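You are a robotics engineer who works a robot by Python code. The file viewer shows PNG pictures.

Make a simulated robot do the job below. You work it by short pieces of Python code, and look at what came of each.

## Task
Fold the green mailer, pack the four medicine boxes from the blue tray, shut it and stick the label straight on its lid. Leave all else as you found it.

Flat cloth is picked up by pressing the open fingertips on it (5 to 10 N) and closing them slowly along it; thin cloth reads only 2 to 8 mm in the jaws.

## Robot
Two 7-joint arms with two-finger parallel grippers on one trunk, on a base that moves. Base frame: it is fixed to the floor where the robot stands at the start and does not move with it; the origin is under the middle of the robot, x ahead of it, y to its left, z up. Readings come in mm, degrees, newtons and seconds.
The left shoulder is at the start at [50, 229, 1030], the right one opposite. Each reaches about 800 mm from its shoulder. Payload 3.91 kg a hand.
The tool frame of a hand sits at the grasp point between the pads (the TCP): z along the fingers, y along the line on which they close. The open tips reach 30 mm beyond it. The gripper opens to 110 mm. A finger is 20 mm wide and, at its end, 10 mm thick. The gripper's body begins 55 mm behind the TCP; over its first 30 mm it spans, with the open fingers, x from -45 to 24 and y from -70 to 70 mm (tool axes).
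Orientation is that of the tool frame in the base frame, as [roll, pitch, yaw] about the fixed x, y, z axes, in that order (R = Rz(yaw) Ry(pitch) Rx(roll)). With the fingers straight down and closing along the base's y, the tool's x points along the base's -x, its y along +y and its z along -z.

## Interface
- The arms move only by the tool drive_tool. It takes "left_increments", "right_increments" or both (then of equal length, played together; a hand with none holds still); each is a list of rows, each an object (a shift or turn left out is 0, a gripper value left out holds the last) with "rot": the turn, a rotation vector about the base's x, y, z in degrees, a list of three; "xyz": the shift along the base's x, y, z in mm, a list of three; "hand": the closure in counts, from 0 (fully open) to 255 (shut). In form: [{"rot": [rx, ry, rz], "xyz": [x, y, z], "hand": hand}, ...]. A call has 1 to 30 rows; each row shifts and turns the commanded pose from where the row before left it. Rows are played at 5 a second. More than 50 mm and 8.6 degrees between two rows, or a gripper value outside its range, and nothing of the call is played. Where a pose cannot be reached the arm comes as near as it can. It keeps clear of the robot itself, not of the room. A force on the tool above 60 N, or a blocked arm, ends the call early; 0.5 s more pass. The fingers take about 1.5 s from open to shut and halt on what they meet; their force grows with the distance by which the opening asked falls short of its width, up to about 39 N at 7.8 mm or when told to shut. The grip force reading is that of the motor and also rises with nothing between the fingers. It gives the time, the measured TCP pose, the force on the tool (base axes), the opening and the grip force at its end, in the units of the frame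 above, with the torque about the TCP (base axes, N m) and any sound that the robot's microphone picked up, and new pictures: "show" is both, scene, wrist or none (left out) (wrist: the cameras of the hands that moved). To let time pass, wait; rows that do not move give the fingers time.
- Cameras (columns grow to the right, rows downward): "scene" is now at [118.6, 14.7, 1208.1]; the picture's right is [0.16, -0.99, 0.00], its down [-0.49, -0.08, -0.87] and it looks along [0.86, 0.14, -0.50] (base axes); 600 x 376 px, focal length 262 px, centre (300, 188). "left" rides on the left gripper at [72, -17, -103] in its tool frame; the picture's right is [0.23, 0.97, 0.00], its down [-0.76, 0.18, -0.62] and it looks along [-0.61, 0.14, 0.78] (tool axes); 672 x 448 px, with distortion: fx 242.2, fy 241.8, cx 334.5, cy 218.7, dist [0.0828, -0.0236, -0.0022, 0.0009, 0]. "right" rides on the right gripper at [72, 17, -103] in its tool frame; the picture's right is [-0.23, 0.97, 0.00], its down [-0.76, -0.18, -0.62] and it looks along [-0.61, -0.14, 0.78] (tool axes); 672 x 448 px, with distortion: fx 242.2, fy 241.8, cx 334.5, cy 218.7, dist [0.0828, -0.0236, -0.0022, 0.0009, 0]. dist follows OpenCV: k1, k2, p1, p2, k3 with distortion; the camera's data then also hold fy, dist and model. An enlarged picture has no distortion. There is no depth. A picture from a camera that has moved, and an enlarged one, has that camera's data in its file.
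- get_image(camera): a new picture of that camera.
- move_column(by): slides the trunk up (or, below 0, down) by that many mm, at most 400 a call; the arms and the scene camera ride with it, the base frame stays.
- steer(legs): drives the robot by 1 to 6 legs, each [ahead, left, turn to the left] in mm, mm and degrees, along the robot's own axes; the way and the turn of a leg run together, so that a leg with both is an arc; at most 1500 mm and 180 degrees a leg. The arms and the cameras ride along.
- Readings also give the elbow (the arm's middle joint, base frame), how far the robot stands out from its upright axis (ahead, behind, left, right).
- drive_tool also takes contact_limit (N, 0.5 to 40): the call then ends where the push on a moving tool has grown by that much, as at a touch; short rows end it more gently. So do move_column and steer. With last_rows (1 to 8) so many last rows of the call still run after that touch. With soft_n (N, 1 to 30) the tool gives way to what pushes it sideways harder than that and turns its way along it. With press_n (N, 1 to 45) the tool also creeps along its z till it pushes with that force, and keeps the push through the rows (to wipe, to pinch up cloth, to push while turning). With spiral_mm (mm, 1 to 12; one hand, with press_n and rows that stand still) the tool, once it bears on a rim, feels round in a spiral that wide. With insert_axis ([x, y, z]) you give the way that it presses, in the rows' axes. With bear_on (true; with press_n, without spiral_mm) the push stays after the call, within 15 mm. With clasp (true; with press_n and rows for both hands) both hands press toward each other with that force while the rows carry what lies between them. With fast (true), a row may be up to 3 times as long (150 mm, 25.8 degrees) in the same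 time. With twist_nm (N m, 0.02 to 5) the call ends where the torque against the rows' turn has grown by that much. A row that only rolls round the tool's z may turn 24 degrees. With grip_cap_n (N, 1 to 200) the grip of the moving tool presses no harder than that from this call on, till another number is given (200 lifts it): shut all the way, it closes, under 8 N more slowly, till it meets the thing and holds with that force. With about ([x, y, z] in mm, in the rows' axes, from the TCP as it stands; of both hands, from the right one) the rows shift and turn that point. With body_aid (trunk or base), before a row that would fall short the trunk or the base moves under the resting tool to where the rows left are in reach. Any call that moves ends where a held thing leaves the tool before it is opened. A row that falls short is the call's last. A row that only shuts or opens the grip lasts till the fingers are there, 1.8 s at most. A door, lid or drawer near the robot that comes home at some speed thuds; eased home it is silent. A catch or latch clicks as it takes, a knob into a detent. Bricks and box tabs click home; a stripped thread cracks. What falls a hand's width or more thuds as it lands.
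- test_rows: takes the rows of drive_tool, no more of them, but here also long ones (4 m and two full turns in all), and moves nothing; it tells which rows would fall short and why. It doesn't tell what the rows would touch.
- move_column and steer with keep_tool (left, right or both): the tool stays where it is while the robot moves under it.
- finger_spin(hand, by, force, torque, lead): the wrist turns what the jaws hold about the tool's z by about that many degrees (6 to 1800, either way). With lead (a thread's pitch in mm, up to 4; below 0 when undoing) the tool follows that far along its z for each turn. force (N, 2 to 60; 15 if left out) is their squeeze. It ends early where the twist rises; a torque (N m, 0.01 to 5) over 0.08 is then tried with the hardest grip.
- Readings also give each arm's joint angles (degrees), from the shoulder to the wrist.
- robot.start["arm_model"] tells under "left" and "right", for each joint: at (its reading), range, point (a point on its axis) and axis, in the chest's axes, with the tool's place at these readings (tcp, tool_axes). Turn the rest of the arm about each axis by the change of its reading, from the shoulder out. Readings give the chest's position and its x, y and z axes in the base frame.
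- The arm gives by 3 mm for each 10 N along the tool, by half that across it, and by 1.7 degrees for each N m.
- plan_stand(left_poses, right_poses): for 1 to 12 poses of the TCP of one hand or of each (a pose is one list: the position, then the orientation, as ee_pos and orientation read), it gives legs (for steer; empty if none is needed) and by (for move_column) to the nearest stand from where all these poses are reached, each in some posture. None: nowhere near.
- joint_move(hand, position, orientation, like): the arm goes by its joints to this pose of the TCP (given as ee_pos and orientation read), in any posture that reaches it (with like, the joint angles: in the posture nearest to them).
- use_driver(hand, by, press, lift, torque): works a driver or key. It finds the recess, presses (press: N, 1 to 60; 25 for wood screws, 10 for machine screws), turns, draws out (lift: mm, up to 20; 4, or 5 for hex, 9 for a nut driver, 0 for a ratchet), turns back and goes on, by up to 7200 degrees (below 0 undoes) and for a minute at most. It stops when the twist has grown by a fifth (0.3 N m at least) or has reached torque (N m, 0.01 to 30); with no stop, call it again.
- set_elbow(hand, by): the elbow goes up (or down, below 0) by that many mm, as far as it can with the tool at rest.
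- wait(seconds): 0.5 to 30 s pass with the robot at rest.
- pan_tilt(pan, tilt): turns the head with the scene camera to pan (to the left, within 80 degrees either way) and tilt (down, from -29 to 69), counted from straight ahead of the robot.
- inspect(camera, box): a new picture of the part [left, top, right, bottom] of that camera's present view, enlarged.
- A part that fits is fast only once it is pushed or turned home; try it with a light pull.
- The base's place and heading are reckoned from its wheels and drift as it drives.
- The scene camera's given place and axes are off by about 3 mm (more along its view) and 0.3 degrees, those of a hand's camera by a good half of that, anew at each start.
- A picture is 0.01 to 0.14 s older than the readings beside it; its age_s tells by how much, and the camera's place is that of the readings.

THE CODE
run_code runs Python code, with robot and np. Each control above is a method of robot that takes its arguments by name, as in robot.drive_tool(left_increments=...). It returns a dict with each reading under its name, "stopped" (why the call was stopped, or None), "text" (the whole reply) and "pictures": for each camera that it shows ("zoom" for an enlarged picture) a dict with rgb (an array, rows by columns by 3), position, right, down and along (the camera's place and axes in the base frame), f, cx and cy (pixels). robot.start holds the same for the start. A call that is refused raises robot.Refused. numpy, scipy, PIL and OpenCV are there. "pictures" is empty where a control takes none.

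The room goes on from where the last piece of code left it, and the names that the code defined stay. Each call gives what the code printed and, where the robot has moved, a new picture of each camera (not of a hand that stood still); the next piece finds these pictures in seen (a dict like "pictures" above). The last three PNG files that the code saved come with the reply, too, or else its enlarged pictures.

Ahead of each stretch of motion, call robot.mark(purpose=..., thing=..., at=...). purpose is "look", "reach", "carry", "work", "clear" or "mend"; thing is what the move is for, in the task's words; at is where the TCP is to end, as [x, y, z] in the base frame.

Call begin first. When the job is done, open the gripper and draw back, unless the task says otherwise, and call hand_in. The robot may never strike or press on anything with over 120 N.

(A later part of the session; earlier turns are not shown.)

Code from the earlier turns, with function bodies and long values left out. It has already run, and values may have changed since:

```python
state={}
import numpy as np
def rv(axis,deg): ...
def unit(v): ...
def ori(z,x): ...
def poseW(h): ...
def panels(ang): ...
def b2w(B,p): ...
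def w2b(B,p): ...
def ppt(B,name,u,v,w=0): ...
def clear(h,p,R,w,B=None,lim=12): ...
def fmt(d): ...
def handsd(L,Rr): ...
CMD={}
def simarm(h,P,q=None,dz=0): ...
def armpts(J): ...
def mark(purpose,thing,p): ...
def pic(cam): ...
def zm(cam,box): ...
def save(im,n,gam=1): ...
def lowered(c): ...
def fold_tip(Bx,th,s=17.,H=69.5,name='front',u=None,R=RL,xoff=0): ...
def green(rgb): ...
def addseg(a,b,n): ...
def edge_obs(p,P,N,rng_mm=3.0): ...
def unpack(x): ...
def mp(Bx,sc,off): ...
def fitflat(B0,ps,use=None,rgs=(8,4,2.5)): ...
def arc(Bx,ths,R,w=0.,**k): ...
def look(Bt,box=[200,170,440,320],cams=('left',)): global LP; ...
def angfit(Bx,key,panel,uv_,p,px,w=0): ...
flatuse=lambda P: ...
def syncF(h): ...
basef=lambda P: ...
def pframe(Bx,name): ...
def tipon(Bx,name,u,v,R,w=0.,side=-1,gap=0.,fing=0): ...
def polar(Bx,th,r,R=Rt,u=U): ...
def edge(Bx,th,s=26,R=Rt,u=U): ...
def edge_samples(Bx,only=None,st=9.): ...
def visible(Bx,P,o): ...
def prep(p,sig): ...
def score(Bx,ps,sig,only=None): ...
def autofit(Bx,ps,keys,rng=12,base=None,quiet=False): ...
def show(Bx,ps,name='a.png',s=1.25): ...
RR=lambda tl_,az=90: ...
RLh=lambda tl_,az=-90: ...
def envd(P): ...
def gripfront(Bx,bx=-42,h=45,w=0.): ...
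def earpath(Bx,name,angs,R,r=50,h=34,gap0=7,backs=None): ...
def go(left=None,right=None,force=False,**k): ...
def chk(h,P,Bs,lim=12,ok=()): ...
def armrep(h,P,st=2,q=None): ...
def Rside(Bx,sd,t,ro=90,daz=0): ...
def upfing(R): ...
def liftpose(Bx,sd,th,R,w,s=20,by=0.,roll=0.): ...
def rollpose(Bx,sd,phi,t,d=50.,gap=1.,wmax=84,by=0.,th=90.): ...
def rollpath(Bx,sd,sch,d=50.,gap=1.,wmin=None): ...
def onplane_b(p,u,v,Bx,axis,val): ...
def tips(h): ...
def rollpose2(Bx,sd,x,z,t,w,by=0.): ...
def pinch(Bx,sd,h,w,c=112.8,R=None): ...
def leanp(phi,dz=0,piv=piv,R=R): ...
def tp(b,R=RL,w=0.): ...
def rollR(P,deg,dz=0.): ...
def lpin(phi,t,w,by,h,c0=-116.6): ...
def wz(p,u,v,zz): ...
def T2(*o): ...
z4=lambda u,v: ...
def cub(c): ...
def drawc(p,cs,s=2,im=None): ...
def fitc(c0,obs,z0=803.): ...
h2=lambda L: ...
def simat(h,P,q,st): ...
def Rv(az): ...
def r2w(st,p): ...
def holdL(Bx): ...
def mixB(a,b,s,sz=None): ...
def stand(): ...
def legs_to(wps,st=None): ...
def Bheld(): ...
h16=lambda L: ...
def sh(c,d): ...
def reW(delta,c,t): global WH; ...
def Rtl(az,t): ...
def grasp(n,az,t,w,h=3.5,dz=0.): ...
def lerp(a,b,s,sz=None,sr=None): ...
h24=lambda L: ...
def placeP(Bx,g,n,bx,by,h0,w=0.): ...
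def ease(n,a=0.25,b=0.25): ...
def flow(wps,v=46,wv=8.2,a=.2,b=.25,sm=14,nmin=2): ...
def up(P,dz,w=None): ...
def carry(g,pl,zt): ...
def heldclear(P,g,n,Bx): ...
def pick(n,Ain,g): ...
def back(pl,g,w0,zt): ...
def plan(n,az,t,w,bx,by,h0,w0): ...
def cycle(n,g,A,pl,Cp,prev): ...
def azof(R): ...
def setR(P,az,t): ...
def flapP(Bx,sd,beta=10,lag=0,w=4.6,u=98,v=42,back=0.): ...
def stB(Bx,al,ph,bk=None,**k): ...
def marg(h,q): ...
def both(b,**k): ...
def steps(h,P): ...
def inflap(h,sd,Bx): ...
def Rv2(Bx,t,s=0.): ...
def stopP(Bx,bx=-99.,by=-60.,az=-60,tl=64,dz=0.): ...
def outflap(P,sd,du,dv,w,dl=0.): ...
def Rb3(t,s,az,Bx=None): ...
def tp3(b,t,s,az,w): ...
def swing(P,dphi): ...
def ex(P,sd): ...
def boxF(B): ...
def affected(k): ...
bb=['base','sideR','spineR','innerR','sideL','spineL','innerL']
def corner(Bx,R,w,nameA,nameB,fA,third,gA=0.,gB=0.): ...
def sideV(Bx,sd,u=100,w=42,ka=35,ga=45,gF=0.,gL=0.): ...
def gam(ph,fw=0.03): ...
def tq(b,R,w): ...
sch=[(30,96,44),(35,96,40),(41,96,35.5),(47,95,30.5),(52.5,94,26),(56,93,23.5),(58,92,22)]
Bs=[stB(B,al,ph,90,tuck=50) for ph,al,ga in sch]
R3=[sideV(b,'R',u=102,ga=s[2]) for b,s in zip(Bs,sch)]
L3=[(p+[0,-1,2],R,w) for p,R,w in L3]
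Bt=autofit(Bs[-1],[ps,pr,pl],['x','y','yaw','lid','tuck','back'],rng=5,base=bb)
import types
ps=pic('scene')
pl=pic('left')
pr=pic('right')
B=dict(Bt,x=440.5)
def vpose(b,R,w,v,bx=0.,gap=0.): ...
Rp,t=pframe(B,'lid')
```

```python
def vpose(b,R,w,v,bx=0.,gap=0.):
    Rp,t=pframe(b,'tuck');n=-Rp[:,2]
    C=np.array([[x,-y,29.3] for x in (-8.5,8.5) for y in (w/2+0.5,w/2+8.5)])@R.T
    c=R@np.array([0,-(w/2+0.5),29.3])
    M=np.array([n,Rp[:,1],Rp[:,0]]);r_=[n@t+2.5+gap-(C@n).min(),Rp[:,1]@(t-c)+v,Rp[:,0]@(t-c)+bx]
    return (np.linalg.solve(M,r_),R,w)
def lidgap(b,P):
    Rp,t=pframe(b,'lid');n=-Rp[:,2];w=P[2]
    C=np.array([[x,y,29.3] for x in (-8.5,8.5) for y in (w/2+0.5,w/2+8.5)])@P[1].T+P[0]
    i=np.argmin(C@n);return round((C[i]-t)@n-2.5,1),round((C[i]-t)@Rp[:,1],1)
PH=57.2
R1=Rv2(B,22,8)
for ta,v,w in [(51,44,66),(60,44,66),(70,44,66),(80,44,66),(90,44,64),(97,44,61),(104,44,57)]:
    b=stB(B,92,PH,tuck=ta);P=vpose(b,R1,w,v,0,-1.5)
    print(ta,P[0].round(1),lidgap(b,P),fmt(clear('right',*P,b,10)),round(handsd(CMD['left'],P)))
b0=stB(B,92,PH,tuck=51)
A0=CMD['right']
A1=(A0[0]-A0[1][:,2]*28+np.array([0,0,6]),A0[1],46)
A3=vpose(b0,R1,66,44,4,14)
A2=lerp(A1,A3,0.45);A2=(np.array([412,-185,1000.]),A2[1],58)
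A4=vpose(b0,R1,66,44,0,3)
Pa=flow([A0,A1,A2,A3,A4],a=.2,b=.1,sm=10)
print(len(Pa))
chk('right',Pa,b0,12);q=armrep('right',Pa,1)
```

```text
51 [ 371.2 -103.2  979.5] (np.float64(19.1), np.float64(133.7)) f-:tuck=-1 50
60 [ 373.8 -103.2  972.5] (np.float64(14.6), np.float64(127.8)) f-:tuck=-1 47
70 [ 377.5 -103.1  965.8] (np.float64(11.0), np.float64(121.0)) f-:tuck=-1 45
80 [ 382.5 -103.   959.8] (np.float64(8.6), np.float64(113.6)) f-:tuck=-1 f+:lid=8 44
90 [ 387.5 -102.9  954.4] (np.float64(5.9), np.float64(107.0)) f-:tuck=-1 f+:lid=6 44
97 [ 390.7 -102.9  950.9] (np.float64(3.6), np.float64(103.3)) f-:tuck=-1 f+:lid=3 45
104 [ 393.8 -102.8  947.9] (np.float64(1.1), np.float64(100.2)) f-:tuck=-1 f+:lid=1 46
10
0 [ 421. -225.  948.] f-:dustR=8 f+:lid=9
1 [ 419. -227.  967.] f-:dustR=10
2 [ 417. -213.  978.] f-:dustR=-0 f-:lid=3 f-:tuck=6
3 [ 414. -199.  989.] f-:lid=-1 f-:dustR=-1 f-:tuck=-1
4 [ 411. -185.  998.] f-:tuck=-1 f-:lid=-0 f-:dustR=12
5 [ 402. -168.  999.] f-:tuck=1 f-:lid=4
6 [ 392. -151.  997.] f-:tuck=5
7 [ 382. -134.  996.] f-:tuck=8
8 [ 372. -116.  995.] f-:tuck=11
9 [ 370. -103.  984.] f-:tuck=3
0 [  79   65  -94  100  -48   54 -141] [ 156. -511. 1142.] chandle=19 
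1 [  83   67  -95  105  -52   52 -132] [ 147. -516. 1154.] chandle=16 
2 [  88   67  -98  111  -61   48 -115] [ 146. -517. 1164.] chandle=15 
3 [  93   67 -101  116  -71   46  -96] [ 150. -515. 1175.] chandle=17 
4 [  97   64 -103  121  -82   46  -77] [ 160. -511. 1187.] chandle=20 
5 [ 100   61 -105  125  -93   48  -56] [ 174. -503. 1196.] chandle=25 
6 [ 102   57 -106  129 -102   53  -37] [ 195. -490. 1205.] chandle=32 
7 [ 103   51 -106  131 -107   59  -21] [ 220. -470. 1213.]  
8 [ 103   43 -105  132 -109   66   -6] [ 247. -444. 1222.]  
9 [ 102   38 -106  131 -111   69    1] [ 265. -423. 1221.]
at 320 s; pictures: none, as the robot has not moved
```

```python
A1=(A0[0]+np.array([2,-18,22]),lerp(A0,A3,0.06)[1],44)
A2=(np.array([412,-212,1004.]),lerp(A0,A3,0.5)[1],52)
A2b=(np.array([388,-160,1008.]),lerp(A0,A3,0.85)[1],62)
Pa=flow([A0,A1,A2,A2b,A3,A4],a=.2,b=.1,sm=8)
print(len(Pa))
chk('right',Pa,b0,12);q=armrep('right',Pa,1)
Pf=[]
for ta,v,w in [(58,44,66),(67,44,66),(76,44,66),(85,44,65),(92,44,62),(98,44,59),(102,44,56.5),(104,44,55)]:
    b=stB(B,92,PH,tuck=ta);P=vpose(b,R1,w,v,0,-1.5);Pf.append(P);print(ta,P[0].round(1),lidgap(b,P))
armrep('right',Pf,3,q)
# left: open the flap finger away, lid finger stays
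L0=CMD['left'];yl=L0[1][:,1];print(yl, w2b(B,L0[0]+L0[1]@[0,21,30]),w2b(B,L0[0]+L0[1]@[0,-21,30]))
L1=(L0[0]+yl*5,L0[1],52)
print(w2b(B,L1[0]+L1[1]@[0,26,30]),w2b(B,L1[0]+L1[1]@[0,-26,30]),fmt(clear('left',L1[0]+[0,0,-3.3],L1[1],L1[2],b0,14)))
```

```text
10
0 [ 423. -224.  948.] f-:dustR=7 f+:lid=10
1 [ 422. -229.  965.] f-:dustR=12
2 [ 419. -224.  977.] f-:dustR=6 f-:lid=8
3 [ 416. -218.  990.] f-:lid=4 f-:tuck=6 f-:dustR=8
4 [ 412. -212. 1002.] f-:lid=9 f-:tuck=10
5 [ 405. -197. 1005.] f-:tuck=9 f-:lid=9
9 [ 370. -103.  984.] f-:tuck=3
0 [  80   65  -95  101  -50   52 -138] [ 156. -511. 1144.] chandle=19 
1 [  84   67  -96  105  -54   51 -128] [ 146. -517. 1155.] chandle=15 
2 [  88   68  -99  111  -62   48 -112] [ 140. -519. 1166.] chandle=13 
3 [  93   69 -101  116  -71   47  -96] [ 139. -520. 1176.] chandle=12 
4 [  97   68 -102  120  -80   49  -79] [ 142. -519. 1186.] chandle=13 
5 [ 100   65 -104  124  -90   51  -60] [ 154. -513. 1194.] chandle=19 
6 [ 102   61 -104  128  -98   55  -42] [ 174. -502. 1203.] chandle=25 
7 [ 104   55 -104  130 -103   61  -26] [ 200. -485. 1213.] chandle=34 
8 [ 103   44 -104  132 -108   67   -7] [ 243. -447. 1222.]  
9 [ 102   38 -105  131 -111   70    1] [ 265. -424. 1219.]  
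58 [ 373.1 -103.2  973.9] (np.float64(15.4), np.float64(129.1))
67 [ 376.3 -103.1  967.7] (np.float64(11.9), np.float64(123.1))
76 [ 380.4 -103.1  962.1] (np.float64(9.4), np.float64(116.6))
85 [ 384.8 -103.   957. ] (np.float64(7.1), np.float64(110.3))
92 [ 387.8 -102.9  953.1] (np.float64(4.3), np.float64(106.6))
98 [ 390.5 -102.9  950.2] (np.float64(2.0), np.float64(103.7))
102 [ 392.2 -102.8  948.4] (np.float64(0.4), np.float64(102.0))
104 [ 392.9 -102.8  947.5] (np.float64(-0.5), np.float64(101.3))
0 [ 100   38 -106  130 -112   69    1] [ 267. -422. 1214.]  
3 [  98   37 -108  127 -115   67    0] [ 271. -419. 1204.]  
6 [  97   37 -108  125 -116   66   -1] [ 273. -417. 1199.]  
7 [  97   37 -108  125 -116   66   -1] [ 273. -417. 1199.]  
[-0.4  0.6 -0.7] [-106.8  -21.8  100.9] [-82.1  -4.4 130.1]
[-112.7  -25.9   93.9] [-82.1  -4.4 130.1] f-:lid=0 f+:dustL=6 f+:spineL=9 f+:sideL=10
at 320 s; pictures: none, as the robot has not moved
```

```python
A1=(A0[0]+np.array([7,-19,22]),lerp(A0,A3,0.06)[1],44)
A2=(np.array([424,-217,1004.]),lerp(A0,A3,0.5)[1],52)
A2b=(np.array([396,-160,1010.]),lerp(A0,A3,0.85)[1],62)
Pa=flow([A0,A1,A2,A2b,A3,A4],a=.2,b=.1,sm=8)
chk('right',Pa,b0,8);q=armrep('right',Pa,1)
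L1=(L0[0]+yl*6,L0[1],54)
PL=[lerp(L0,L1,s) for s in (0,.2,.4,.6,.8,1)]
mark('work','tuck flap of the mailer lid',Pf[-1][0])
r=go(left=PL,right=Pa+Pf+[Pf[-1]])
```

```text
0 [ 425. -225.  947.] f-:dustR=7
9 [ 370. -103.  984.] f-:tuck=3
0 [  80   64  -95  100  -50   53 -139] [ 158. -510. 1144.] chandle=20 
1 [  84   66  -96  104  -54   51 -129] [ 150. -515. 1155.] chandle=17 
2 [  88   68  -99  109  -61   48 -114] [ 145. -518. 1166.] chandle=15 
3 [  93   68 -101  113  -70   48  -97] [ 144. -518. 1176.] chandle=14 
4 [  97   67 -102  117  -79   49  -81] [ 147. -516. 1186.] chandle=16 
5 [ 101   64 -104  122  -89   51  -62] [ 159. -511. 1196.] chandle=20 
6 [ 103   60 -105  126  -97   55  -43] [ 178. -499. 1206.] chandle=26 
7 [ 104   54 -105  129 -102   61  -26] [ 204. -481. 1217.]  
8 [ 104   44 -105  131 -108   67   -7] [ 244. -446. 1225.]  
9 [ 102   38 -106  131 -111   69    1] [ 265. -423. 1222.]  
t 323.8 
  left [421.9  24.5 930.2] err [-0.4  1.9 -3.1] 0.7deg F [-0.9 -1.3 -0.2] w 54.0 g 0.0 q [  83   48 -104  110  -71   30 -105] el [ 291  426 1138]
  right [ 394.4 -102.3  949.5] err [1.5 0.5 2. ] 0.5deg F [-2.4 -0.7  2.4] w 54.9 g 0.9 q [ 100   36 -110  125 -115   65    0] el [ 277 -416 1204]
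  > stops so far: 2
at 324 s; pictures: scene, right, left
```

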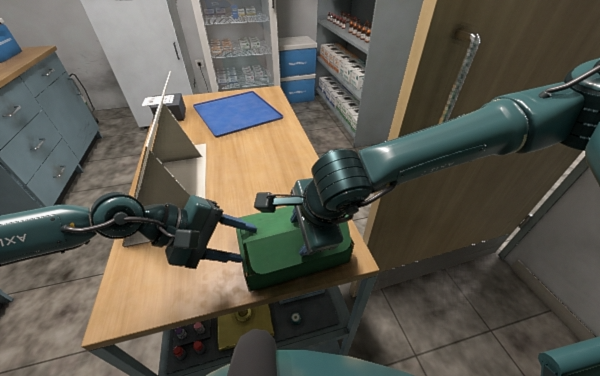

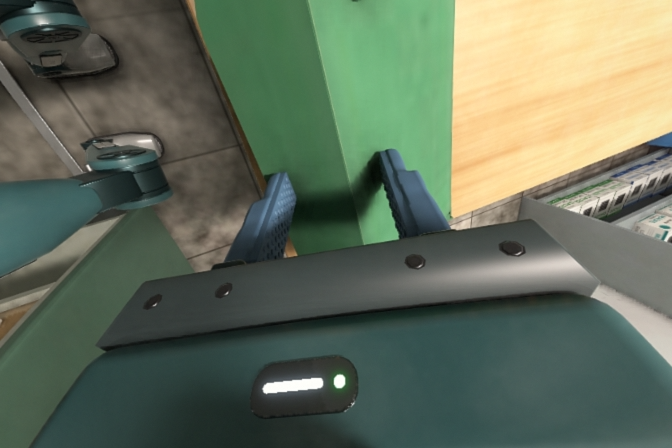

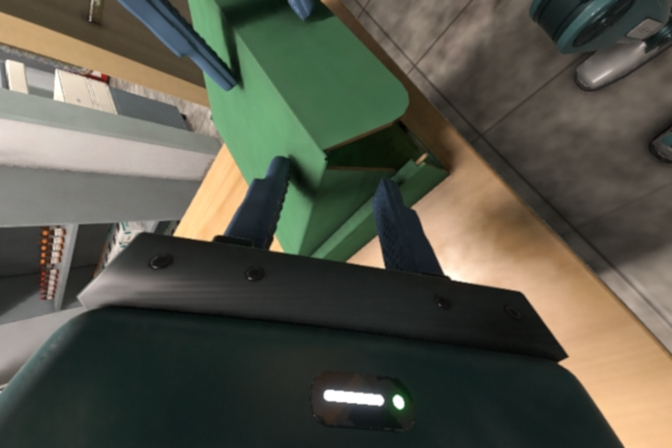

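```python
ps=pic('scene'); pl=pic('left'); pr=pic('right')
Bt=stB(dict(B,x=455),92,60,tuck=85)
Bt=autofit(Bt,[ps,pl,pr],['x','y','yaw','lid','tuck'],14,base=bb)
Bt=autofit(Bt,[ps,pl,pr],['x','y','yaw','lid','tuck','back','front'],5,base=bb)
show(Bt,[ps],'a.png',2.5)
show(Bt,[pl,pr],'b.png',1.4)
Z=zm('left',[230,20,470,260])
```

```text
{'x': 462.5, 'y': -94.1, 'z': 802.5, 'yaw': 273.4, 'front': 85.0, 'back': 90.8, 'frontR': 90, 'frontL': 90, 'lid': 62.4, 'backR': 90, 'backL': 90, 'tuck': 74.7, 'sideR': 90, 'rollR': 180, 'sideL': 90, 'dustL': 92, 'rollL': 180, 'dustR': 92, 'tip': 0}
{'x': 463.0, 'y': -93.4, 'z': 802.5, 'yaw': 273.6, 'front': 80.3, 'back': 91.0, 'frontR': 90, 'frontL': 90, 'lid': 62.3, 'backR': 90, 'backL': 90, 'tuck': 74.2, 'sideR': 90, 'rollR': 180, 'sideL': 90, 'dustL': 92, 'rollL': 180, 'dustR': 92, 'tip': 0}
at 324 s; pictures: a.png, b.png
```

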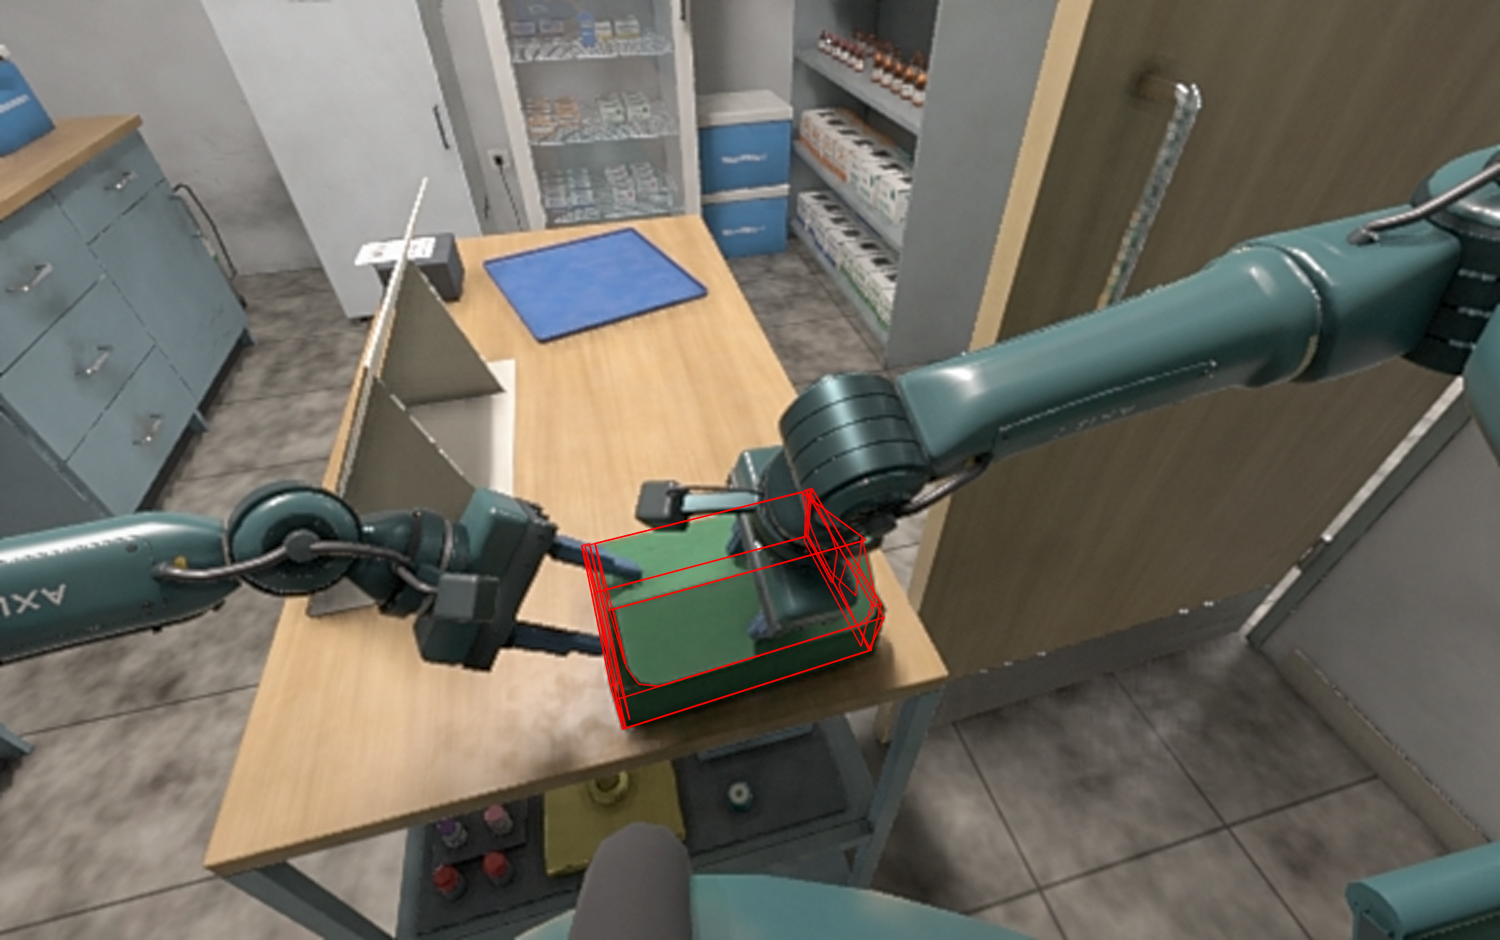

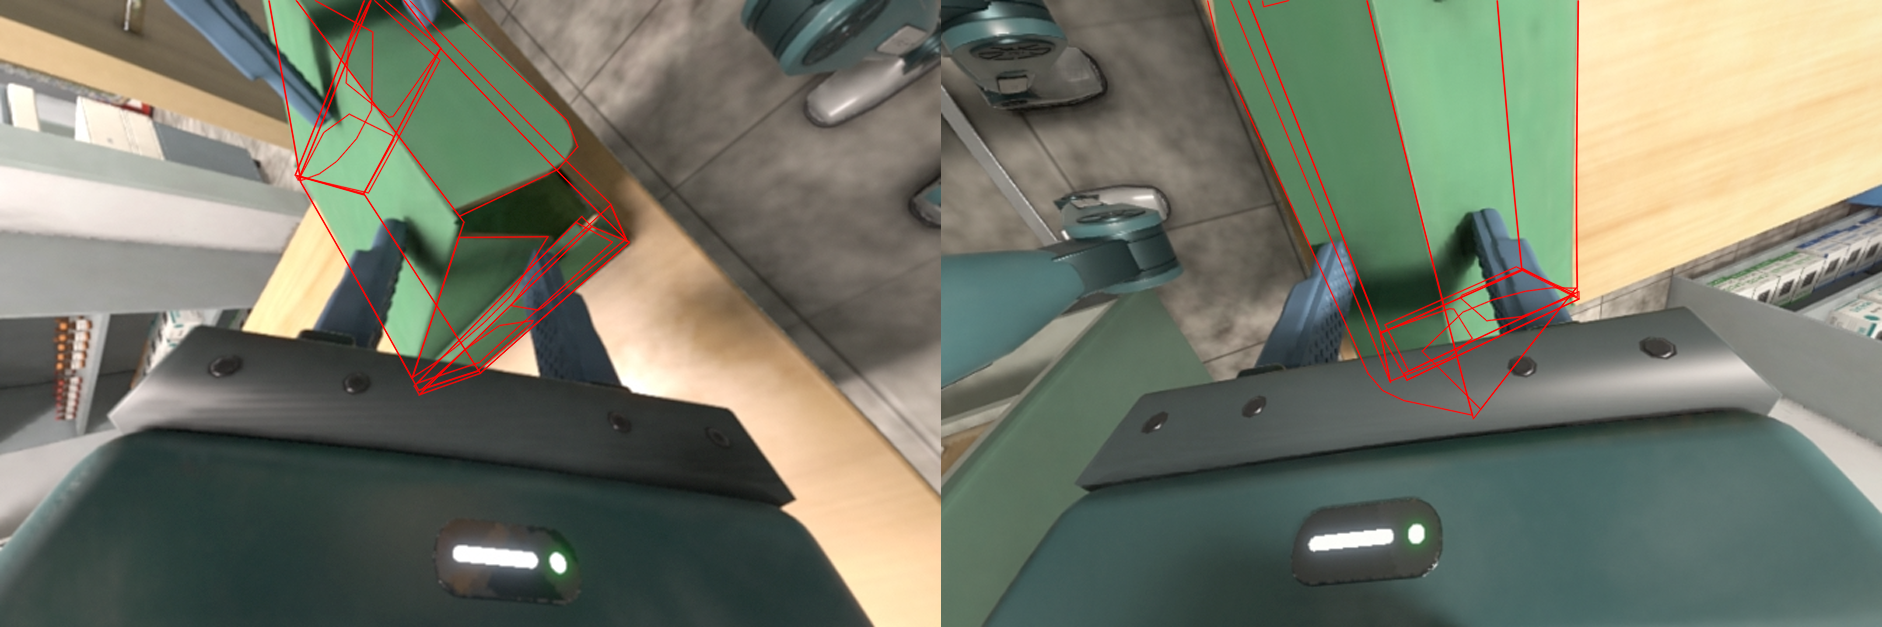

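```python
B=dict(Bt,front=83.,back=90.8,lid=62.4,tuck=74.4)
Rb,tb=boxF(B)
for h in('left','right'): print(h,tips(h),fmt(clear(h,*poseW(h),state[h+'_opening'],B,10)))
pR,RR_=poseW('right');Pn=(pR,RR_,54.9);print(lidgap(B,Pn))
Rp,t=pframe(B,'tuck');c=pR+RR_@[0,-28,29.3];print('tuck uvw',Rp.T@(c-t))
def backstop(b,T=35,pt=2,w=40,bx=-8,h=44,gap=0.):
    Rb,tb=boxF(b);T_,p_=np.radians([T,pt])
    R=Rb@ori(unit(np.array([np.sin(T_),np.sin(p_),-np.cos(T_)])),np.array([0,-1.,0]))
    return (b2w(b,np.array([bx,75+1.0+10+gap+np.tan(p_)*30,h]))-R@[0,0,30],R,w)
LS=backstop(B);print(LS[0],fmt(clear('left',*LS,B,14)),handsd(LS,CMD['right']))
L0=CMD['left']
def lw(bx,by,h,s,w):
    R=lerp(L0,LS,s)[1];return (b2w(B,np.array([bx,by,h],float))-R@[0,0,30],R,w)
print(w2b(B,L0[0]+L0[1]@[0,0,30]))
PL=flow([L0,lw(-106,-10,122,.1,54),lw(-95,70,120,.5,48),lw(-40,104,78,.9,42),lw(-10,97,47,1,40),LS],a=.2,b=.3,sm=6)
print(len(PL));chk('left',PL,B,12);ql=armrep('left',PL,1)
print(w2b(B,ppt(B,'back',0,40,-2.5)),w2b(B,ppt(B,'back',0,70,-2.5)))
```

```text
left [array([-113.8,  -44.6,   89.4]), array([-81.3, -23.3, 127. ])] f-:lid=3 f+:dustL=7 f+:spineL=9 f+:sideL=9
right [array([  2.2, -32.2, 129.8]), array([ -0. , -83.1, 109.1])] f-:tuck=0 f+:lid=2
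(np.float64(2.1), np.float64(120.8))
tuck uvw [ 0.  39.2 -4.2]
[547.2 -62.9 871.1] f+:back=-1 f+:lid=-0 body:lid=-0 f-:back=1 f-:lid=1 body:dustL=1 body:spineL=3 body:innerL=4 body:back=5 body:sideL=8 body:backL=9 cam:lid=13 38.4477670598053
[-95.6 -34.  111.3]
7
0 [438.  30. 941.] f+:dustL=12
1 [479.  31. 945.] f+:dustL=11
3 [545.  -2. 924.] wrist:card=1 f+:lid=5 f+:back=7
4 [561. -33. 901.] wrist:card=2
5 [557. -55. 879.] f+:back=9 f+:lid=10 body:spineL=11 f-:back=11 f-:lid=12 body:sideL=12
6 [547. -63. 871.] f+:back=-1 f+:lid=-0 body:lid=-0 f-:back=1 f-:lid=1 body:dustL=1 body:spineL=3 body:innerL=4 body:back=5 body:sideL=8 body:backL=9
0 [  84   47 -101  107  -68   34 -110] [ 293.  427. 1141.]  
1 [  84   43  -99   98  -65   41 -118] [ 308.  408. 1142.]  
2 [  84   37  -97   87  -64   46 -125] [ 326.  380. 1141.] card=12 
3 [  83   29  -98   77  -66   47 -130] [ 344.  340. 1135.] card=-12 
4 [  82   21  -99   69  -68   47 -134] [ 356.  299. 1125.] card=0 
5 [  80   16 -100   66  -70   45 -133] [ 359.  277. 1116.] card=8 
6 [  80   16 -102   67  -72   43 -131] [ 359.  274. 1114.] card=19 
[ 0.  76.7 40. ] [-0.  76.3 70. ]
at 324 s; pictures: none, as the robot has not moved
```

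```python
for T,pt in [(15,3),(10,4)]:
    LS=backstop(B,T,pt,40,-5,40,0.5);print(T,LS[0],fmt(clear('left',*LS,B,16)),handsd(LS,CMD['right']))
    PL=flow([L0,lw(-104,-12,122,.2,54),lw(-80,55,122,.65,48),lw(-28,100,88,.95,42),lw(-7,98,46,1,40),LS],a=.2,b=.3,sm=6)
    print(len(PL));chk('left',PL,B,12);ql=armrep('left',PL,1)
```

```text
15 [548.5 -75.3 871.4] f+:back=0 f+:lid=1 f-:back=1 f-:lid=1 8.373749575309438
8
0 [431.  25. 939.] f+:dustL=9 f-:lid=12
2 [482.  15. 949.] f+:dustL=6 f+:lid=7 hands=19
3 [511.   2. 950.] hands=23
5 [559. -56. 909.] hands=24
6 [557. -70. 882.] f+:back=9 f+:lid=9 f-:back=10 f-:lid=10 hands=16
7 [549. -75. 871.] f+:back=0 f+:lid=1 f-:back=1 f-:lid=1 hands=8
0 [  85   46 -103  109  -71   34 -106] [ 297.  423. 1146.]  
1 [  89   42 -103  104  -71   41 -107] [ 311.  406. 1161.]  
2 [  92   35 -104   96  -72   48 -110] [ 331.  374. 1173.]  
3 [  93   28 -104   86  -72   54 -113] [ 348.  337. 1182.] card=35 
4 [  93   17 -106   74  -73   57 -117] [ 363.  282. 1178.] card=32 
5 [  90    7 -107   61  -75   60 -122] [ 368.  227. 1164.]  
6 [  87    3 -108   57  -76   59 -122] [ 366.  207. 1149.]  
7 [  87    3 -109   58  -77   57 -121] [ 366.  204. 1145.]  
10 [548.7 -77.8 872. ] f+:back=0 f+:lid=1 f-:back=1 f-:lid=1 6.5506059152449545
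9
0 [429.  25. 938.] f+:dustL=9 f-:lid=11
2 [469.  19. 949.] f+:dustL=8 f+:lid=9 hands=24
3 [494.   9. 951.] hands=11 f+:lid=11 f+:dustL=11
5 [544. -36. 930.] hands=24
6 [558. -61. 905.] hands=18
7 [556. -73. 882.] f+:back=8 f+:lid=9 f-:back=9 f-:lid=10 hands=13
8 [549. -78. 872.] f+:back=0 f+:lid=1 f-:back=1 f-:lid=1 hands=7
0 [  85   46 -103  109  -71   34 -106] [ 297.  424. 1146.]  
1 [  89   44 -104  106  -71   40 -106] [ 307.  412. 1161.]  
2 [  92   38 -104   99  -72   46 -107] [ 325.  384. 1173.]  
3 [  94   31 -105   91  -73   52 -109] [ 341.  352. 1184.]  
4 [  95   23 -106   82  -74   57 -112] [ 356.  311. 1190.]  
5 [  94   12 -107   69  -75   61 -116] [ 366.  254. 1183.]  
6 [  91    3 -109   57  -76   63 -120] [ 367.  206. 1167.]  
7 [  88    0 -110   54  -77   62 -120] [ 365.  188. 1154.]  
8 [  88   -1 -111   55  -78   61 -119] [ 364.  185. 1150.]
at 324 s; pictures: none, as the robot has not moved
```

```python
def backstop(b,T=35,pt=2,w=40,bx=-8,h=44,gap=0.):
    Rb,tb=boxF(b);T_,p_=np.radians([T,pt])
    R=Rb@ori(unit(np.array([np.sin(T_),np.sin(p_),-np.cos(T_)])),np.array([0,-1.,0]))
    return (b2w(b,np.array([bx,76.7+9.8+gap,h]))-R@[0,0,30],R,w)
LS=backstop(B,15,-10,40,-6,46,0.);print(LS[0],fmt(clear('left',*LS,B,16)),handsd(LS,CMD['right']))
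PL=flow([L0,lw(-108,-8,122,.12,54),lw(-92,62,120,.6,48),lw(-34,102,92,.95,42),lw(-8,98,52,1,40),LS],a=.2,b=.3,sm=6)
print(len(PL));chk('left',PL,B,12);ql=armrep('left',PL,1)
# the right hand's fold with sticking contact
RV=CMD['right'][1];Pf=[]
for ph,ta,v,w in [(63.1,74.4,39.5,55),(62.8,80,39.5,56),(62.3,87,39.5,58),(61.8,94,39.5,58),(61.5,100,39.5,57),(61.5,105,39.5,56)]:
    b=stB(B,92,ph,tuck=ta);P=vpose(b,RV,w,v,0,-1.5);Pf.append(P);print(ta,P[0].round(1),lidgap(b,P),round(handsd(LS,P)),w2b(b,ppt(b,'tuck',0,64,-2.5)))
print(CMD['right'][0],poseW('right')[0])
```

```text
[553.6 -74.1 877.1] f+:back=0 f-:back=1 f-:lid=4 f+:lid=7 41.346479131795
8
3 [526.  11. 946.] wrist:card=7
6 [563. -69. 886.] f+:back=10 f-:back=11
7 [554. -74. 877.] f+:back=0 f-:back=1 f-:lid=4 f+:lid=7
0 [  84   47 -101  107  -67   36 -110] [ 296.  425. 1143.]  
1 [  86   41 -100   97  -64   46 -115] [ 314.  401. 1151.]  
2 [  88   34 -100   87  -63   55 -120] [ 334.  367. 1159.] card=19 
3 [  89   25 -100   74  -62   63 -125] [ 353.  323. 1164.] card=-2 
4 [  89   13 -101   58  -63   70 -131] [ 366.  256. 1159.] card=5 
5 [  86   -1 -103   38  -64   75 -139] [ 364.  185. 1144.] card=22 
6 [  83   -6 -103   31  -64   75 -141] [ 357.  158. 1129.] card=33 
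7 [  83   -5 -104   35  -65   73 -139] [ 358.  164. 1126.]  
74.4 [ 396.1 -102.4  947.9] (np.float64(1.2), np.float64(118.5)) 38 [ -0.  -99.3  90.4]
80 [ 399.6 -102.2  946.2] (np.float64(1.1), np.float64(114.3)) 34 [ -0.  -94.6  87.1]
87 [ 404.8 -101.9  945. ] (np.float64(2.2), np.float64(108.5)) 29 [  0.  -88.1  83.9]
94 [ 409.4 -101.6  943.9] (np.float64(2.4), np.float64(104.0)) 25 [ -0.  -81.2  81.5]
100 [ 413.  -101.3  942.7] (np.float64(2.2), np.float64(100.6)) 21 [ -0.  -75.   79.6]
105 [ 415.9 -101.1  941.4] (np.float64(2.0), np.float64(97.8)) 18 [  0.  -69.7  77.8]
[ 392.9 -102.8  947.5] [ 394.4 -102.3  949.5]
at 324 s; pictures: none, as the robot has not moved
```

```python
LS=backstop(B,15,-9,40,-10,46,0.)
def lw2(bx,by,h,T,pt,w,az=0):
    T_,p_=np.radians([T,pt]);R=Rb@ori(unit(np.array([np.sin(T_),np.sin(p_),-np.cos(T_)])),rv([0,0,1],az)@np.array([0,-1.,0]))
    return (b2w(B,np.array([bx,by,h],float))-R@[0,0,30],R,w)
print(Rb.T@L0[1])
def evalp(P):
    m={}
    for P_ in P[1:-2]:
        for k,v in clear('left',*P_,B,40).items(): 
            kk='card' if 'card' in k else 'box';m[kk]=min(m.get(kk,99),v)
        m['hands']=min(m.get('hands',99),handsd(P_,CMD['right']))
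    for s_ in simarm('left',P):
        m['arm']=min(m.get('arm',99),envd(armpts(s_[3]))['card']-55)
    return {k:round(v) for k,v in m.items()}
for w1,w2 in [((-104,-5,124,38,3,54,5),(-62,62,118,18,3,48,0)),((-100,0,124,36,4,54,0),(-55,58,116,18,2,46,-5)),((-100,0,124,40,4,54,0),(-50,55,116,22,2,46,-5)),((-100,-2,124,40,6,50,0),(-45,50,116,24,4,44,-8))]:
    PL=flow([L0,lw2(*w1),lw2(*w2),lw2(-20,100,88,15,-5,42),lw2(-11,96,52,15,-9,40),LS],a=.2,b=.3,sm=6)
    print(len(PL),evalp(PL))
```

```text
[[ 0.2 -0.6  0.8]
 [-0.9 -0.4 -0. ]
 [ 0.3 -0.7 -0.6]]
10 {'box': 6, 'hands': 11, 'arm': 33}
10 {'box': 3, 'hands': 2, 'arm': 33}
10 {'box': 1, 'hands': 4, 'arm': 33}
11 {'box': -1, 'hands': 10, 'arm': 33}
at 324 s; pictures: none, as the robot has not moved
```

```python
import time
def mk(x): return flow([L0,lw2(*x[:5],52,x[5]),lw2(*x[6:11],46,x[11]),lw2(-24,101,88,16,-7,42),lw2(-11,96,52,15,-9,40),LS],a=.2,b=.3,sm=6)
def sc_(x):
    m=evalp(mk(x));return min(m.get('box',40)*1.8,m['hands'],m['arm'],m.get('card',40)),m
x=np.array([-108,-4,124,38,0,0,-78,66,120,20,-2,0.]);rng=np.random.default_rng(0)
t0=time.time();best=sc_(x);print(best,time.time()-t0)
n=0
while time.time()-t0<50:
    y=x+rng.normal(size=12)*np.array([4,6,4,3,2.5,4]*2)*(rng.random(12)<.5);s_=sc_(y);n+=1
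    if s_[0]>=best[0]: x,best=y,s_
print(n,x.round(),best)
PL=mk(x);print(len(PL));chk('left',PL,B,14);ql=armrep('left',PL,1)
```

```text
(19.8, {'box': 11, 'hands': 29, 'card': 30, 'arm': 27}) 0.9032225608825684
54 [-115.   -8.  132.   41.   -3.    5.  -77.   83.  114.   19.    2.   -1.] (25.2, {'box': 14, 'hands': 30, 'card': 29, 'arm': 27})
10
0 [426.  25. 937.] f-:lid=9 f+:dustL=9
7 [564. -58. 910.] f+:back=14
8 [560. -67. 887.] f+:back=9 f-:back=9 f-:lid=10 f+:lid=12
9 [553. -70. 877.] f+:back=0 f-:back=1 f-:lid=4 f+:lid=6
0 [  84   47 -102  109  -70   33 -109] [ 293.  427. 1141.]  
1 [  85   47 -101  108  -69   37 -114] [ 296.  425. 1146.]  
2 [  87   46 -100  106  -69   43 -120] [ 300.  421. 1154.]  
3 [  90   41 -101  100  -71   48 -121] [ 316.  400. 1165.]  
4 [  92   33 -103   91  -73   53 -120] [ 338.  360. 1177.]  
5 [  94   24 -105   81  -75   58 -120] [ 355.  316. 1185.] card=31 
6 [  91   12 -104   63  -70   65 -128] [ 367.  252. 1170.] card=27 
7 [  87    1 -103   43  -66   72 -136] [ 365.  192. 1147.] card=29 
8 [  84   -3 -103   37  -66   73 -138] [ 360.  172. 1132.] card=32 
9 [  83   -3 -104   39  -67   72 -137] [ 360.  174. 1128.]
at 324 s; pictures: none, as the robot has not moved
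```

```python
mark('mend','mailer: stop it sliding while the tuck is folded',LS[0])
r=go(left=PL)
ps=pic('scene'); pl=pic('left'); pr=pic('right')
Bt=autofit(B,[ps,pl,pr],['x','y','yaw','lid','tuck'],5,base=bb)
show(Bt,[pl,pr],'b.png',1.4)
print(tips('left'))
```

```text
t 326.4 
  left [552.  -66.4 875.6] err [-0.8  3.7 -1.5] 0.8deg F [2.8 0.6 0.2] w 40.4 g 0.0 q [  83   -1 -103   42  -68   70 -135] el [ 362  183 1127]
  right [ 393.8 -101.6  948.9] err [0.8 1.2 1.4] 0.5deg F [-1.3 -0.4  2.6] w 54.9 g 0.5 q [  99   36 -110  125 -115   65    0] el [ 274 -413 1207]
  > stops so far: 2
{'x': 459.8, 'y': -92.9, 'z': 802.5, 'yaw': 273.6, 'front': 83.0, 'back': 90.8, 'frontR': 90, 'frontL': 90, 'lid': 61.2, 'backR': 90, 'backL': 90, 'tuck': 75.9, 'sideR': 90, 'rollR': 180, 'sideL': 90, 'dustL': 92, 'rollL': 180, 'dustR': 92, 'tip': 0}
[array([-33.2,  86.2,  39.2]), array([ 5.8, 86.4, 49.7])]
at 326 s; pictures: scene, left, b.png
```

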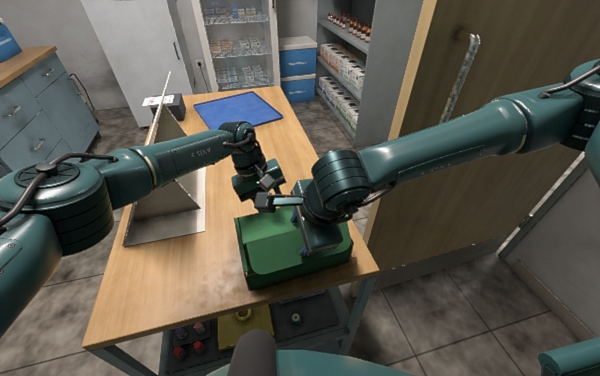

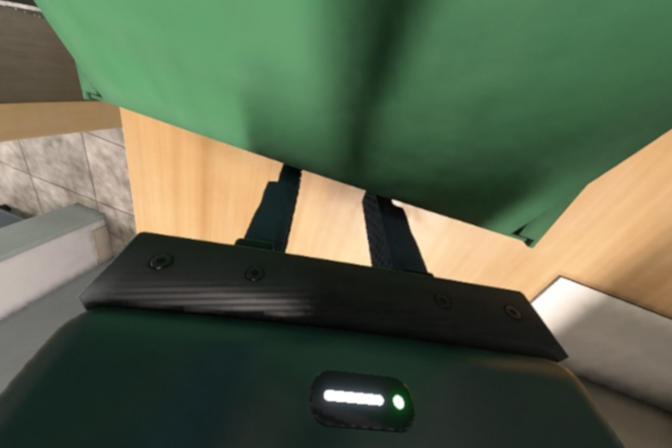

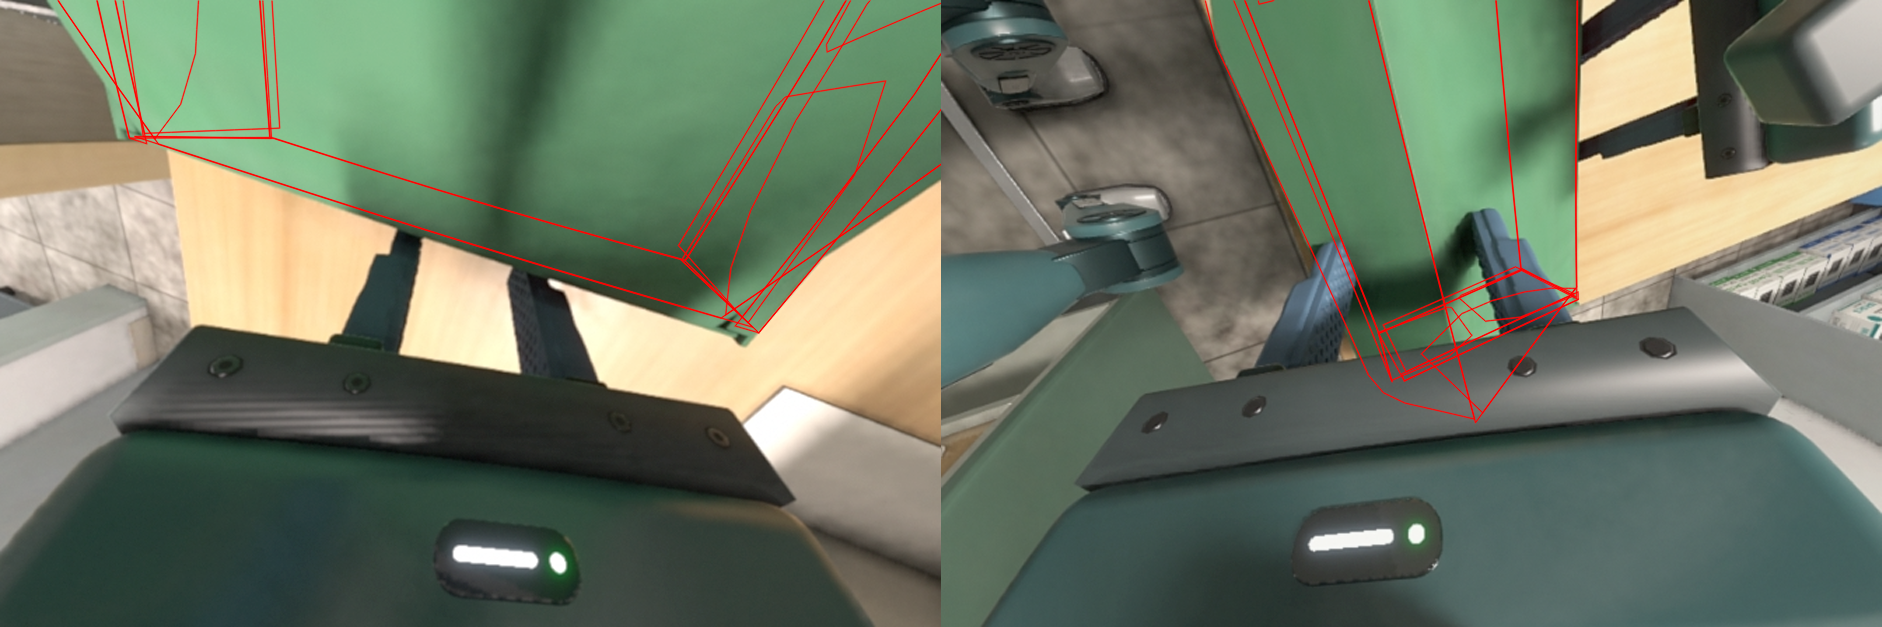

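```python
B=dict(Bt,x=461.,lid=61.7,tuck=75.5);Rb,tb=boxF(B)
Pm0=vpose(B,RV,55,39.5,0,0);off=CMD['right'][0]-Pm0[0];print(off)
Pf=[]
for ph,ta,v,w in [(62.4,79,39.5,55),(62.2,85,39.5,55),(61.8,92,39.5,55),(61.5,98,39.5,55),(61.3,102.5,39.5,55),(61.3,105,39.5,55)]:
    b=stB(B,92,ph,tuck=ta);P=vpose(b,RV,w,v,0,0);print(ta,(P[0]+off).round(1),lidgap(b,P),round(handsd(CMD['left'],P)));Pf.append((P[0]+off+[0.06*(ta-75),0,0]*np.array([.5,0,0]),P[1],P[2]))
mark('work','tuck flap of the mailer lid',Pf[-1][0])
r=go(right=Pf+[Pf[-1]])
ps=pic('scene'); pl=pic('left'); pr=pic('right')
Bt=autofit(stB(B,92,62,tuck=100),[ps,pl,pr],['x','y','yaw','lid','tuck'],7,base=bb)
show(Bt,[pl,pr],'b.png',1.4);show(Bt,[ps],'a.png',2.5)
```

```text
[-1.  -0.9 -2.5]
79 [ 394.7 -102.7  946.1] (np.float64(1.0), np.float64(117.4)) 36
85 [ 398.1 -102.5  943.9] (np.float64(0.2), np.float64(113.4)) 33
92 [ 402.4 -102.2  942.1] (np.float64(-0.0), np.float64(108.8)) 28
98 [ 406.3 -102.   940.9] (np.float64(0.2), np.float64(104.8)) 24
102.5 [ 409.4 -101.8  940.2] (np.float64(0.7), np.float64(101.7)) 21
105 [ 411.1 -101.7  939.6] (np.float64(1.0), np.float64(100.0)) 19
t 327.9 
  left [551.9 -66.5 875.9] err [-0.9  3.6 -1.2] 0.9deg F [ 3.4 -0.2 -0.1] w 40.4 g 0.0 q [  83   -1 -103   42  -68   70 -135] el [ 358  181 1124]
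  right [ 410.4 -101.8  941.5] err [-1.6 -0.2  1.9] 0.5deg F [-3.8 -1.1  2.4] w 55.1 g 1.0 q [  98   35 -110  121 -114   64   -3] el [ 278 -410 1202]
  > stops so far: 2
{'x': 464.5, 'y': -92.2, 'z': 802.5, 'yaw': 274.1, 'front': 83.0, 'back': 90.8, 'frontR': 90, 'frontL': 90, 'lid': 63.1, 'backR': 90, 'backL': 90, 'tuck': 98.6, 'sideR': 90, 'rollR': 180, 'sideL': 90, 'dustL': 92, 'rollL': 180, 'dustR': 92, 'tip': 0}
at 328 s; pictures: scene, right, b.png, a.png
```

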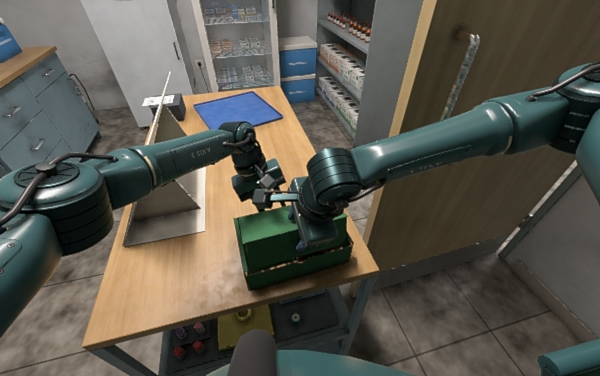

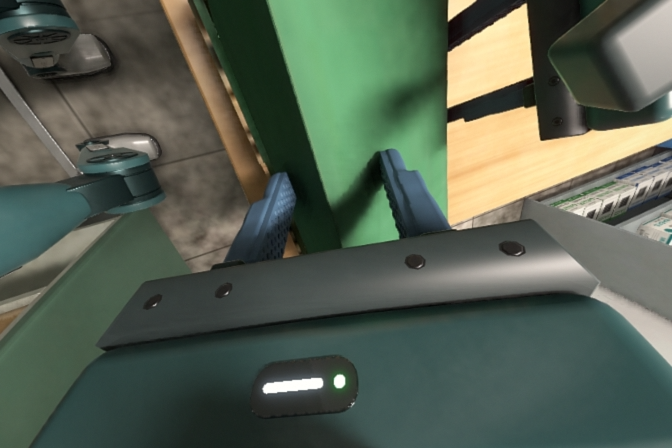

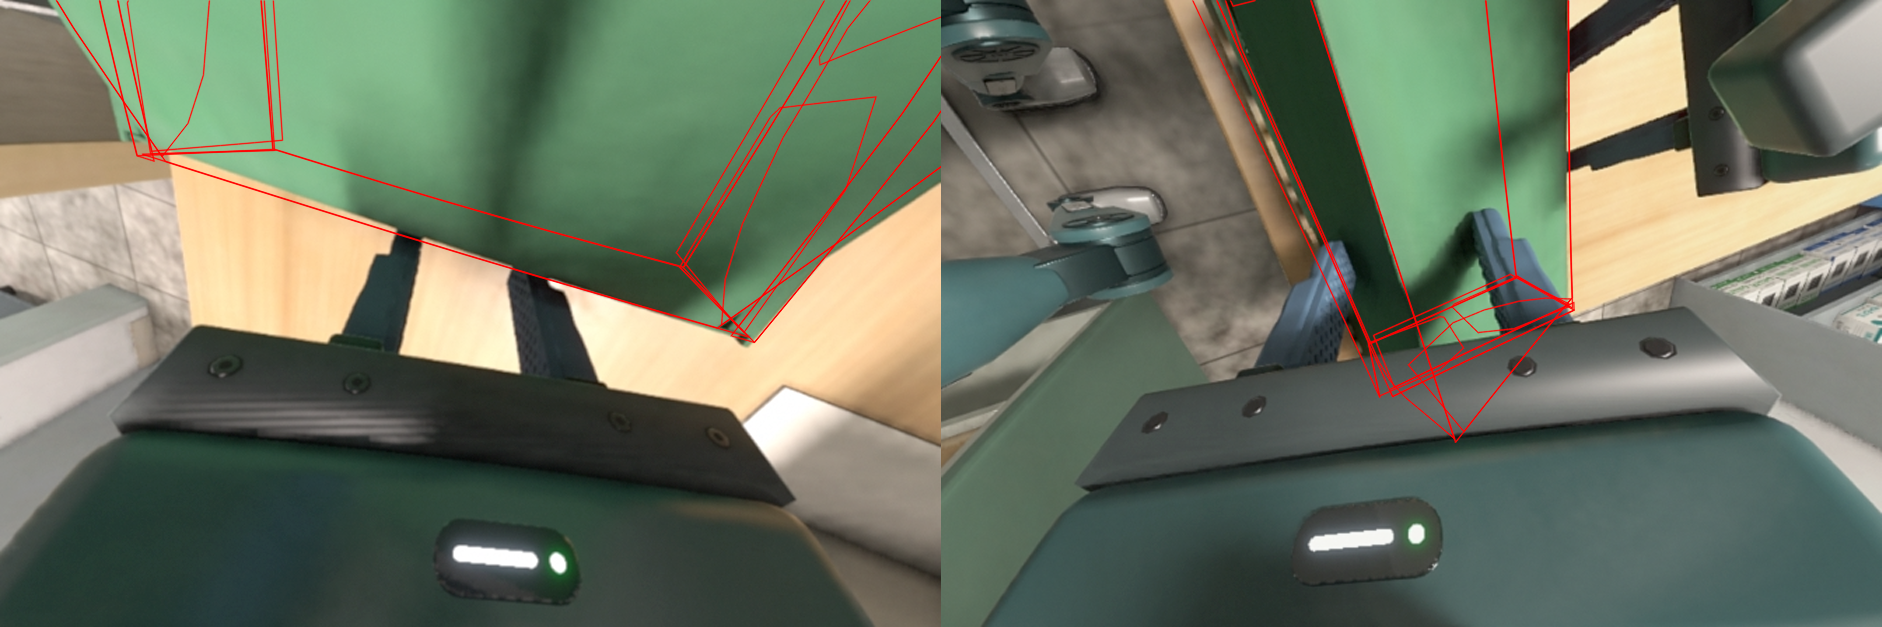

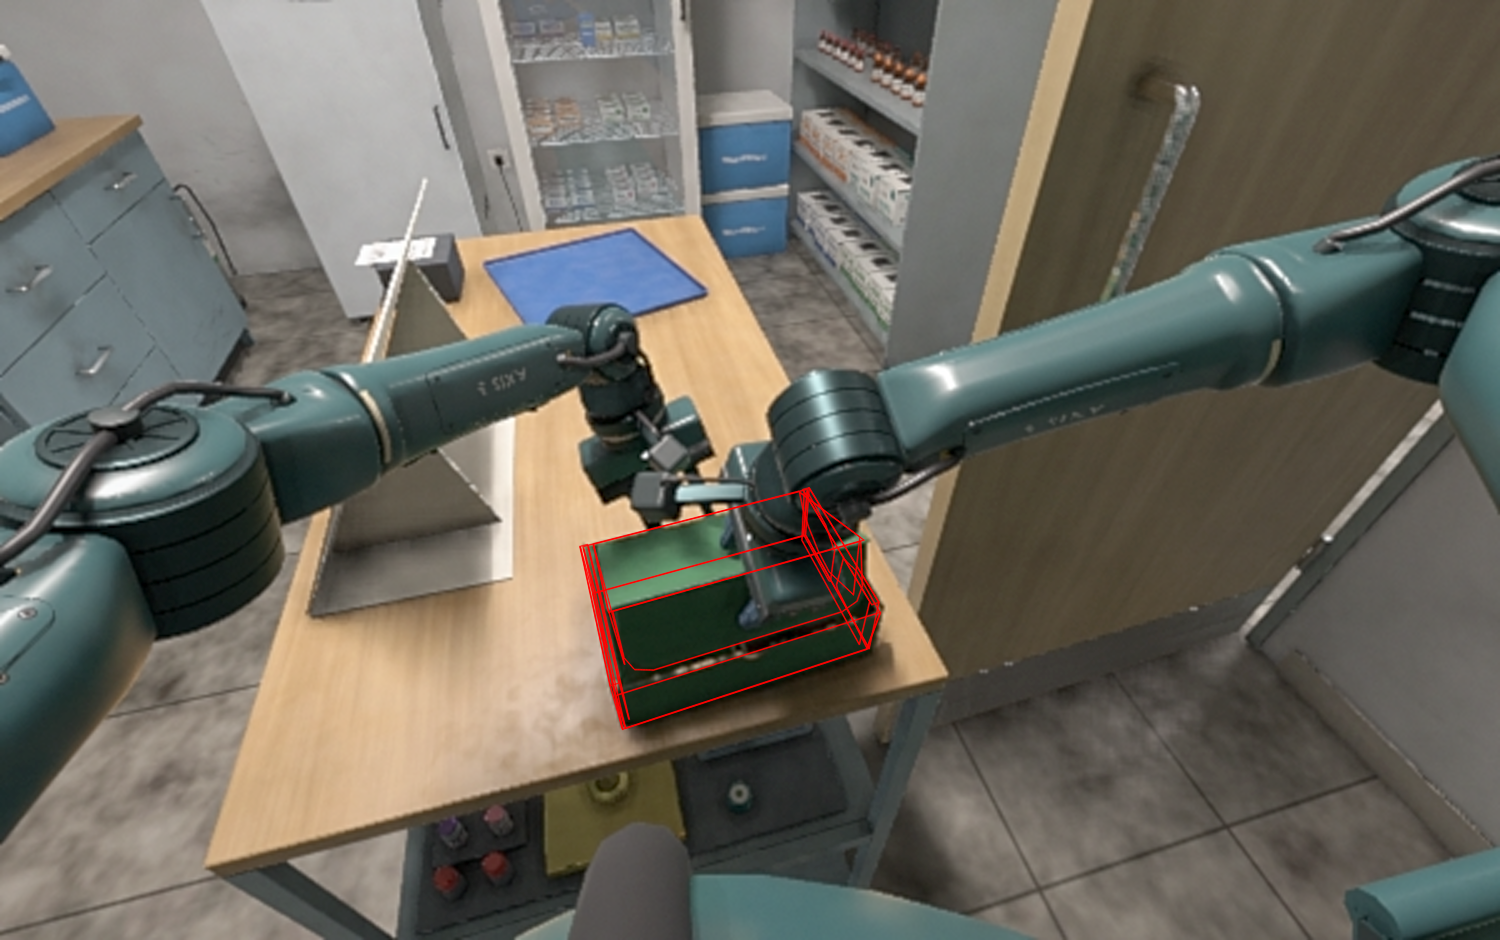

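```python
Z1=zm('scene',[235,235,365,300]);Z2=zm('right',[160,0,360,200])
Bt=dict(Bt,x=462.,yaw=273.7,y=-92.7)
Bt=autofit(Bt,[ps,pl,pr,Z1,Z2],['lid','tuck','front','x','yaw'],4,base=bb)
save(Z1['rgb'],'z1.png',0.55);save(Z2['rgb'],'z2.png',0.55)
show(Bt,[Z1,Z2],'b.png',1.0)
print(w2b(Bt,ppt(Bt,'tuck',0,64,-2.5)),w2b(Bt,ppt(Bt,'front',0,69.5,0)))
```

```text
{'x': 462.0, 'y': -92.7, 'z': 802.5, 'yaw': 273.6, 'front': 89.8, 'back': 90.8, 'frontR': 90, 'frontL': 90, 'lid': 61.6, 'backR': 90, 'backL': 90, 'tuck': 99.5, 'sideR': 90, 'rollR': 180, 'sideL': 90, 'dustL': 92, 'rollL': 180, 'dustR': 92, 'tip': 0}
[  0.  -75.7  77.4] [  0.  -75.   69.5]
at 328 s; pictures: z1.png, z2.png, b.png
```

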